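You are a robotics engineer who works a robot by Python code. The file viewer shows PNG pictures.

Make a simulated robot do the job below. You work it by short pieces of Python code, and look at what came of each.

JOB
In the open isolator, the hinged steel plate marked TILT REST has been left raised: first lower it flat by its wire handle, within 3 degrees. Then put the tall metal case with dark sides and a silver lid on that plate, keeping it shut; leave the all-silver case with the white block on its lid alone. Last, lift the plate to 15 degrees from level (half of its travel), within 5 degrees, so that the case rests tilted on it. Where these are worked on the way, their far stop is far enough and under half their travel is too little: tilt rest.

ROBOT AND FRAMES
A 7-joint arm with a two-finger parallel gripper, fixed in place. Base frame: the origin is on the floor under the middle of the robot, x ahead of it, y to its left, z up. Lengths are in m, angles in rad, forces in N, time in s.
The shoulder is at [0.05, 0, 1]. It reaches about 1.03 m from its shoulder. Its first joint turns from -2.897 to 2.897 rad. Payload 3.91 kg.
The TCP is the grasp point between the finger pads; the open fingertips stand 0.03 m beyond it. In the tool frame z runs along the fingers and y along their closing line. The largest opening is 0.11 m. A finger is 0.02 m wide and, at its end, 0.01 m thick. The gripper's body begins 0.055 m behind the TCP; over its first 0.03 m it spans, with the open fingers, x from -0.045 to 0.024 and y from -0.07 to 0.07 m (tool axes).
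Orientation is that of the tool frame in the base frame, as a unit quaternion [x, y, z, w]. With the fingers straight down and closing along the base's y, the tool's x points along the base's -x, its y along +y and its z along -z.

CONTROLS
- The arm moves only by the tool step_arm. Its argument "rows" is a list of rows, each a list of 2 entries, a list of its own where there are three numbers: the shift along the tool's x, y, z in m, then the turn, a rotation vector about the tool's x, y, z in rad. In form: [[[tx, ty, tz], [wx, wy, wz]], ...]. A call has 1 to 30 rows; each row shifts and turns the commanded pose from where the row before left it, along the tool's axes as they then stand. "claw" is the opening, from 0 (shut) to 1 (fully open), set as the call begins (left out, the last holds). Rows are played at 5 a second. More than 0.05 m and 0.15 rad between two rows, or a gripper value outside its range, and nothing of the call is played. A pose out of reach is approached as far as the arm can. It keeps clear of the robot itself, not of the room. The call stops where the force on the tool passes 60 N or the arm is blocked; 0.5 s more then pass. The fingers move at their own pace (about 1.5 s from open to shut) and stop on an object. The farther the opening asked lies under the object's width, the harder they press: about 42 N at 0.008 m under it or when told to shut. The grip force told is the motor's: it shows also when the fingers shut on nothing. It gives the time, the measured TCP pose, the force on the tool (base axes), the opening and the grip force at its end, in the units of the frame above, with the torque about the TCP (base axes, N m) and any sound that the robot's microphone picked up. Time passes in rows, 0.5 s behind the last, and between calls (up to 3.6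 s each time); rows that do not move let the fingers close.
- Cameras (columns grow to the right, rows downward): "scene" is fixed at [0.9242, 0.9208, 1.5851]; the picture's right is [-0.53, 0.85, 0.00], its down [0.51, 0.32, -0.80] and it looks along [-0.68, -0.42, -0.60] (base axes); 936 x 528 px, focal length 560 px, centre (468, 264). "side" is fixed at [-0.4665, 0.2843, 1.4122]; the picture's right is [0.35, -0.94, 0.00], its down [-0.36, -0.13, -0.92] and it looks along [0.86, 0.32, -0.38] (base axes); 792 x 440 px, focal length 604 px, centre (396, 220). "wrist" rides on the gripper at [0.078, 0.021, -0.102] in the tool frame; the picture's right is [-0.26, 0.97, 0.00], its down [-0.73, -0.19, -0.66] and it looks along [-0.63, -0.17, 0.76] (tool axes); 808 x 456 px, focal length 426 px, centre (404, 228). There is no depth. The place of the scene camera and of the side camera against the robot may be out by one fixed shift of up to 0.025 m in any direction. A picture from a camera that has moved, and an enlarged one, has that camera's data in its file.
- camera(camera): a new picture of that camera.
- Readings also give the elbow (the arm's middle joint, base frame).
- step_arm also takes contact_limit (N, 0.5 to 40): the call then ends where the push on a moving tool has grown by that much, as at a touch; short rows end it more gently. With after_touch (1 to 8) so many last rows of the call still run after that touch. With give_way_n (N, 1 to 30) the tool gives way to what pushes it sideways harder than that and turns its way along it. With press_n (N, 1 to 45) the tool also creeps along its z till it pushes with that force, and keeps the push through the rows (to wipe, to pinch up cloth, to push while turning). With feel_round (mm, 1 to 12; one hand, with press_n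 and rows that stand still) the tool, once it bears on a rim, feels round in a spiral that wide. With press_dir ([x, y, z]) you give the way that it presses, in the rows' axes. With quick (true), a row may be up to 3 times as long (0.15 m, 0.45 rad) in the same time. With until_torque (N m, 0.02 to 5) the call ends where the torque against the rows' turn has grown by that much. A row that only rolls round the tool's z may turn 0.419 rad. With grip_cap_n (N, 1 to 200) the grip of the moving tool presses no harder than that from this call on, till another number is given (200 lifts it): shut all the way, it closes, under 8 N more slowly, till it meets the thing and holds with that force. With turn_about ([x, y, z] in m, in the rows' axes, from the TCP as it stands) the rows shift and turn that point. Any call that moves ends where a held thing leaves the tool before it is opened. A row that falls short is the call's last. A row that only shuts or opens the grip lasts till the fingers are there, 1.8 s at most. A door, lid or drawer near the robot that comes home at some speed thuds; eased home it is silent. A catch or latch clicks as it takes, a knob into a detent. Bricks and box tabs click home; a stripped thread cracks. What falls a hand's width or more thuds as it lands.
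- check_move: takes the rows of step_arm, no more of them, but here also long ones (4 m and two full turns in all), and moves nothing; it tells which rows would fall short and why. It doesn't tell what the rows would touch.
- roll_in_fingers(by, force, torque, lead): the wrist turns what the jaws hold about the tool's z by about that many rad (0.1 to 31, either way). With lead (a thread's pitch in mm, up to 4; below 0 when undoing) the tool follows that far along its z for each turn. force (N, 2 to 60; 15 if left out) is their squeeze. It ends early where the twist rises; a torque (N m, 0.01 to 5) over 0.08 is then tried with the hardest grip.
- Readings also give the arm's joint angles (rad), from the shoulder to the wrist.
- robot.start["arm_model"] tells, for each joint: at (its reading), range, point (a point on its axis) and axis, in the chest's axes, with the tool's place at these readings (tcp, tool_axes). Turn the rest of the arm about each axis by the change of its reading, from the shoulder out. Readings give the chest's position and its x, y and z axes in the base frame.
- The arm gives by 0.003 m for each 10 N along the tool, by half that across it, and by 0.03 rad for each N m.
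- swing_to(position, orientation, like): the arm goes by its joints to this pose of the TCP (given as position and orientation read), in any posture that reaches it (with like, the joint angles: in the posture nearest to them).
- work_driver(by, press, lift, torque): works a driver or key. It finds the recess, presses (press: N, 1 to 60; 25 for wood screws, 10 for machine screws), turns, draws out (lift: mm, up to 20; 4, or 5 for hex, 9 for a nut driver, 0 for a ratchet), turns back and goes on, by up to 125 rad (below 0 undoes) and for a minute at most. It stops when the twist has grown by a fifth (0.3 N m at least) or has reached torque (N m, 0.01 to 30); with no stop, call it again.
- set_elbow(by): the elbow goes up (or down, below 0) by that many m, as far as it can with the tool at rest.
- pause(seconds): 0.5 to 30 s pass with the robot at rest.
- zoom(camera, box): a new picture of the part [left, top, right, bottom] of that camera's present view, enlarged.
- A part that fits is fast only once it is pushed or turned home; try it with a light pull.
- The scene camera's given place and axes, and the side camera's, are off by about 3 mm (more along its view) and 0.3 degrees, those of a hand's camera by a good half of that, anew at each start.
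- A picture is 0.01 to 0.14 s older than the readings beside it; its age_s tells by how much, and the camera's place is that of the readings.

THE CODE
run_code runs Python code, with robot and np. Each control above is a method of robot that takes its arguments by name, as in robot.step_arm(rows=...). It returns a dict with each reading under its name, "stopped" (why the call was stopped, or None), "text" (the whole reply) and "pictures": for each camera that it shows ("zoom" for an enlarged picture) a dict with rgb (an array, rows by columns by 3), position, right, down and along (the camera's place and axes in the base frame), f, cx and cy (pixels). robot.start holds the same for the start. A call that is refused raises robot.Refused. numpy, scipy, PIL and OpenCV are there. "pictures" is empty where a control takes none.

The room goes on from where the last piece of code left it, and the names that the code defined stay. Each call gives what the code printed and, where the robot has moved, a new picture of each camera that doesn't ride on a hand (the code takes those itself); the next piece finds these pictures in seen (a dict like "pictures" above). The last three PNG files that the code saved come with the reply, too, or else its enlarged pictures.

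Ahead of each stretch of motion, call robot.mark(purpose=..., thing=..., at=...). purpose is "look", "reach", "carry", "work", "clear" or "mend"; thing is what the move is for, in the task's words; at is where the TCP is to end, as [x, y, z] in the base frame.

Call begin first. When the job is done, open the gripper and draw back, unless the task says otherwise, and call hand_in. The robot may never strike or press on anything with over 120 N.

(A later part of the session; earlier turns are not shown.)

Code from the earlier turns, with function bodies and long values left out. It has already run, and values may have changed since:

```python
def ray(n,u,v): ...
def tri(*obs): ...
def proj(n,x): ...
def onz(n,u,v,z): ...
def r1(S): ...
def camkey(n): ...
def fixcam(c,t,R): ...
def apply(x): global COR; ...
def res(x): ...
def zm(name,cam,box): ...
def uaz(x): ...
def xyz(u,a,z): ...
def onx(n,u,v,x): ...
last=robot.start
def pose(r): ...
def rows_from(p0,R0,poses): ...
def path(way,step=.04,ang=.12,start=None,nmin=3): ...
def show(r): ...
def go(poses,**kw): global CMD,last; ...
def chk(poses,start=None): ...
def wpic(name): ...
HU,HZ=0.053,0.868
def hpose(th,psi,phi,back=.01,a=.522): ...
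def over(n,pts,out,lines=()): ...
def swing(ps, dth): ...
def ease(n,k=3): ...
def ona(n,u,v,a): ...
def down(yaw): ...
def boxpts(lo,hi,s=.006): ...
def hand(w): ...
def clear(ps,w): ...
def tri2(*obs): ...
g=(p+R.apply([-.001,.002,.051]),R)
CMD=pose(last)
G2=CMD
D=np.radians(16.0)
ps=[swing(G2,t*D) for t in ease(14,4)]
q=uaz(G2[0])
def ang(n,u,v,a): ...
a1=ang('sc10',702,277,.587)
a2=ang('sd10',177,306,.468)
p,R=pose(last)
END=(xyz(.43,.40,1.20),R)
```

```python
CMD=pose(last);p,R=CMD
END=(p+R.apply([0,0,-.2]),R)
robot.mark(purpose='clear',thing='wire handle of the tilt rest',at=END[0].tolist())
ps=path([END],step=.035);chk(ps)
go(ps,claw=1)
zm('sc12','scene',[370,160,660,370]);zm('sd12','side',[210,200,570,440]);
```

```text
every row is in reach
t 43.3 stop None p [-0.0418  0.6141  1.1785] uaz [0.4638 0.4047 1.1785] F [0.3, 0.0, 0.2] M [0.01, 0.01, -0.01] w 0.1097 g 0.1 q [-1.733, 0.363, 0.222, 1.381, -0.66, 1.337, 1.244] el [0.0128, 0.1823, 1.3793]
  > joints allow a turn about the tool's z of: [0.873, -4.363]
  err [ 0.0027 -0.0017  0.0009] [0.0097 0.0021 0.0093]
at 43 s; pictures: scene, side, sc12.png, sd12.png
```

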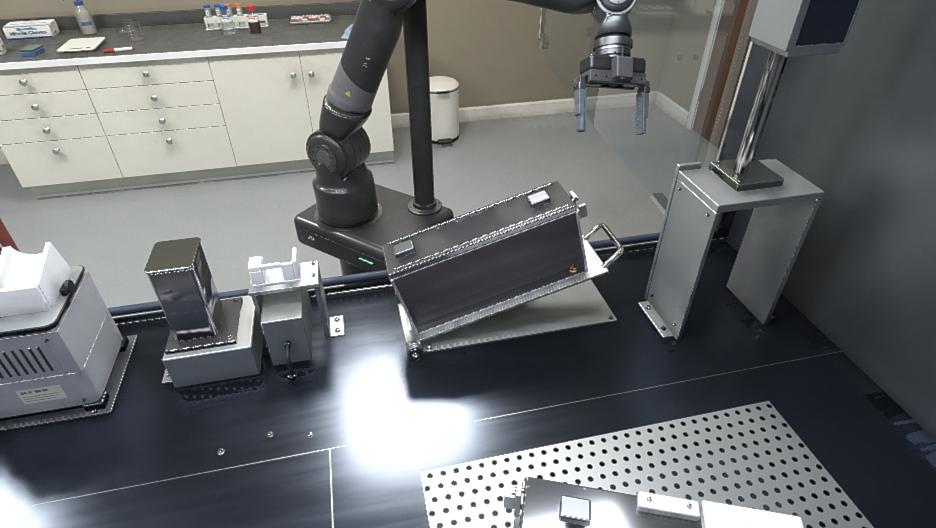

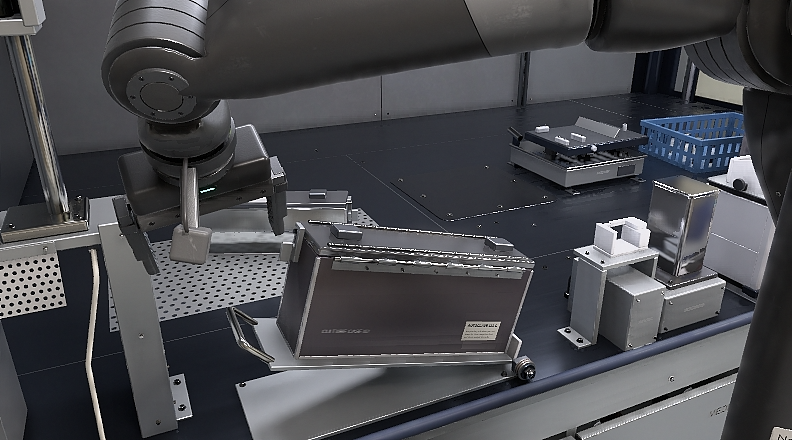

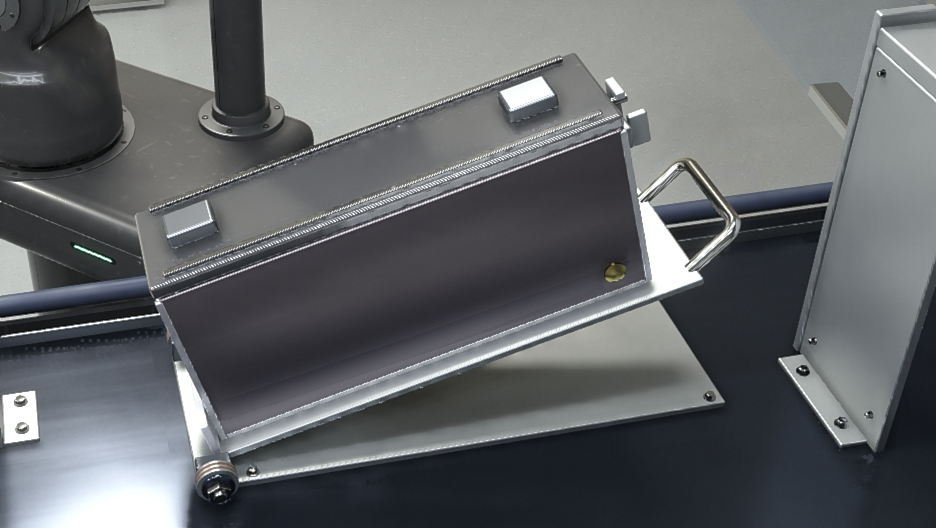

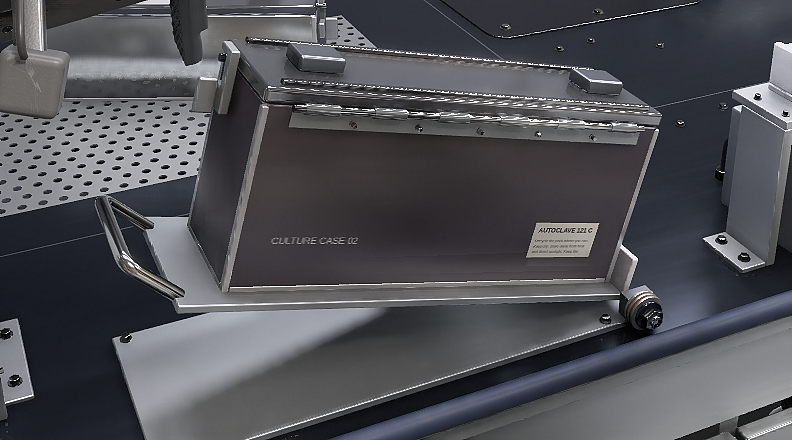

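Request:
hand_in()

```text
Handed in.
```

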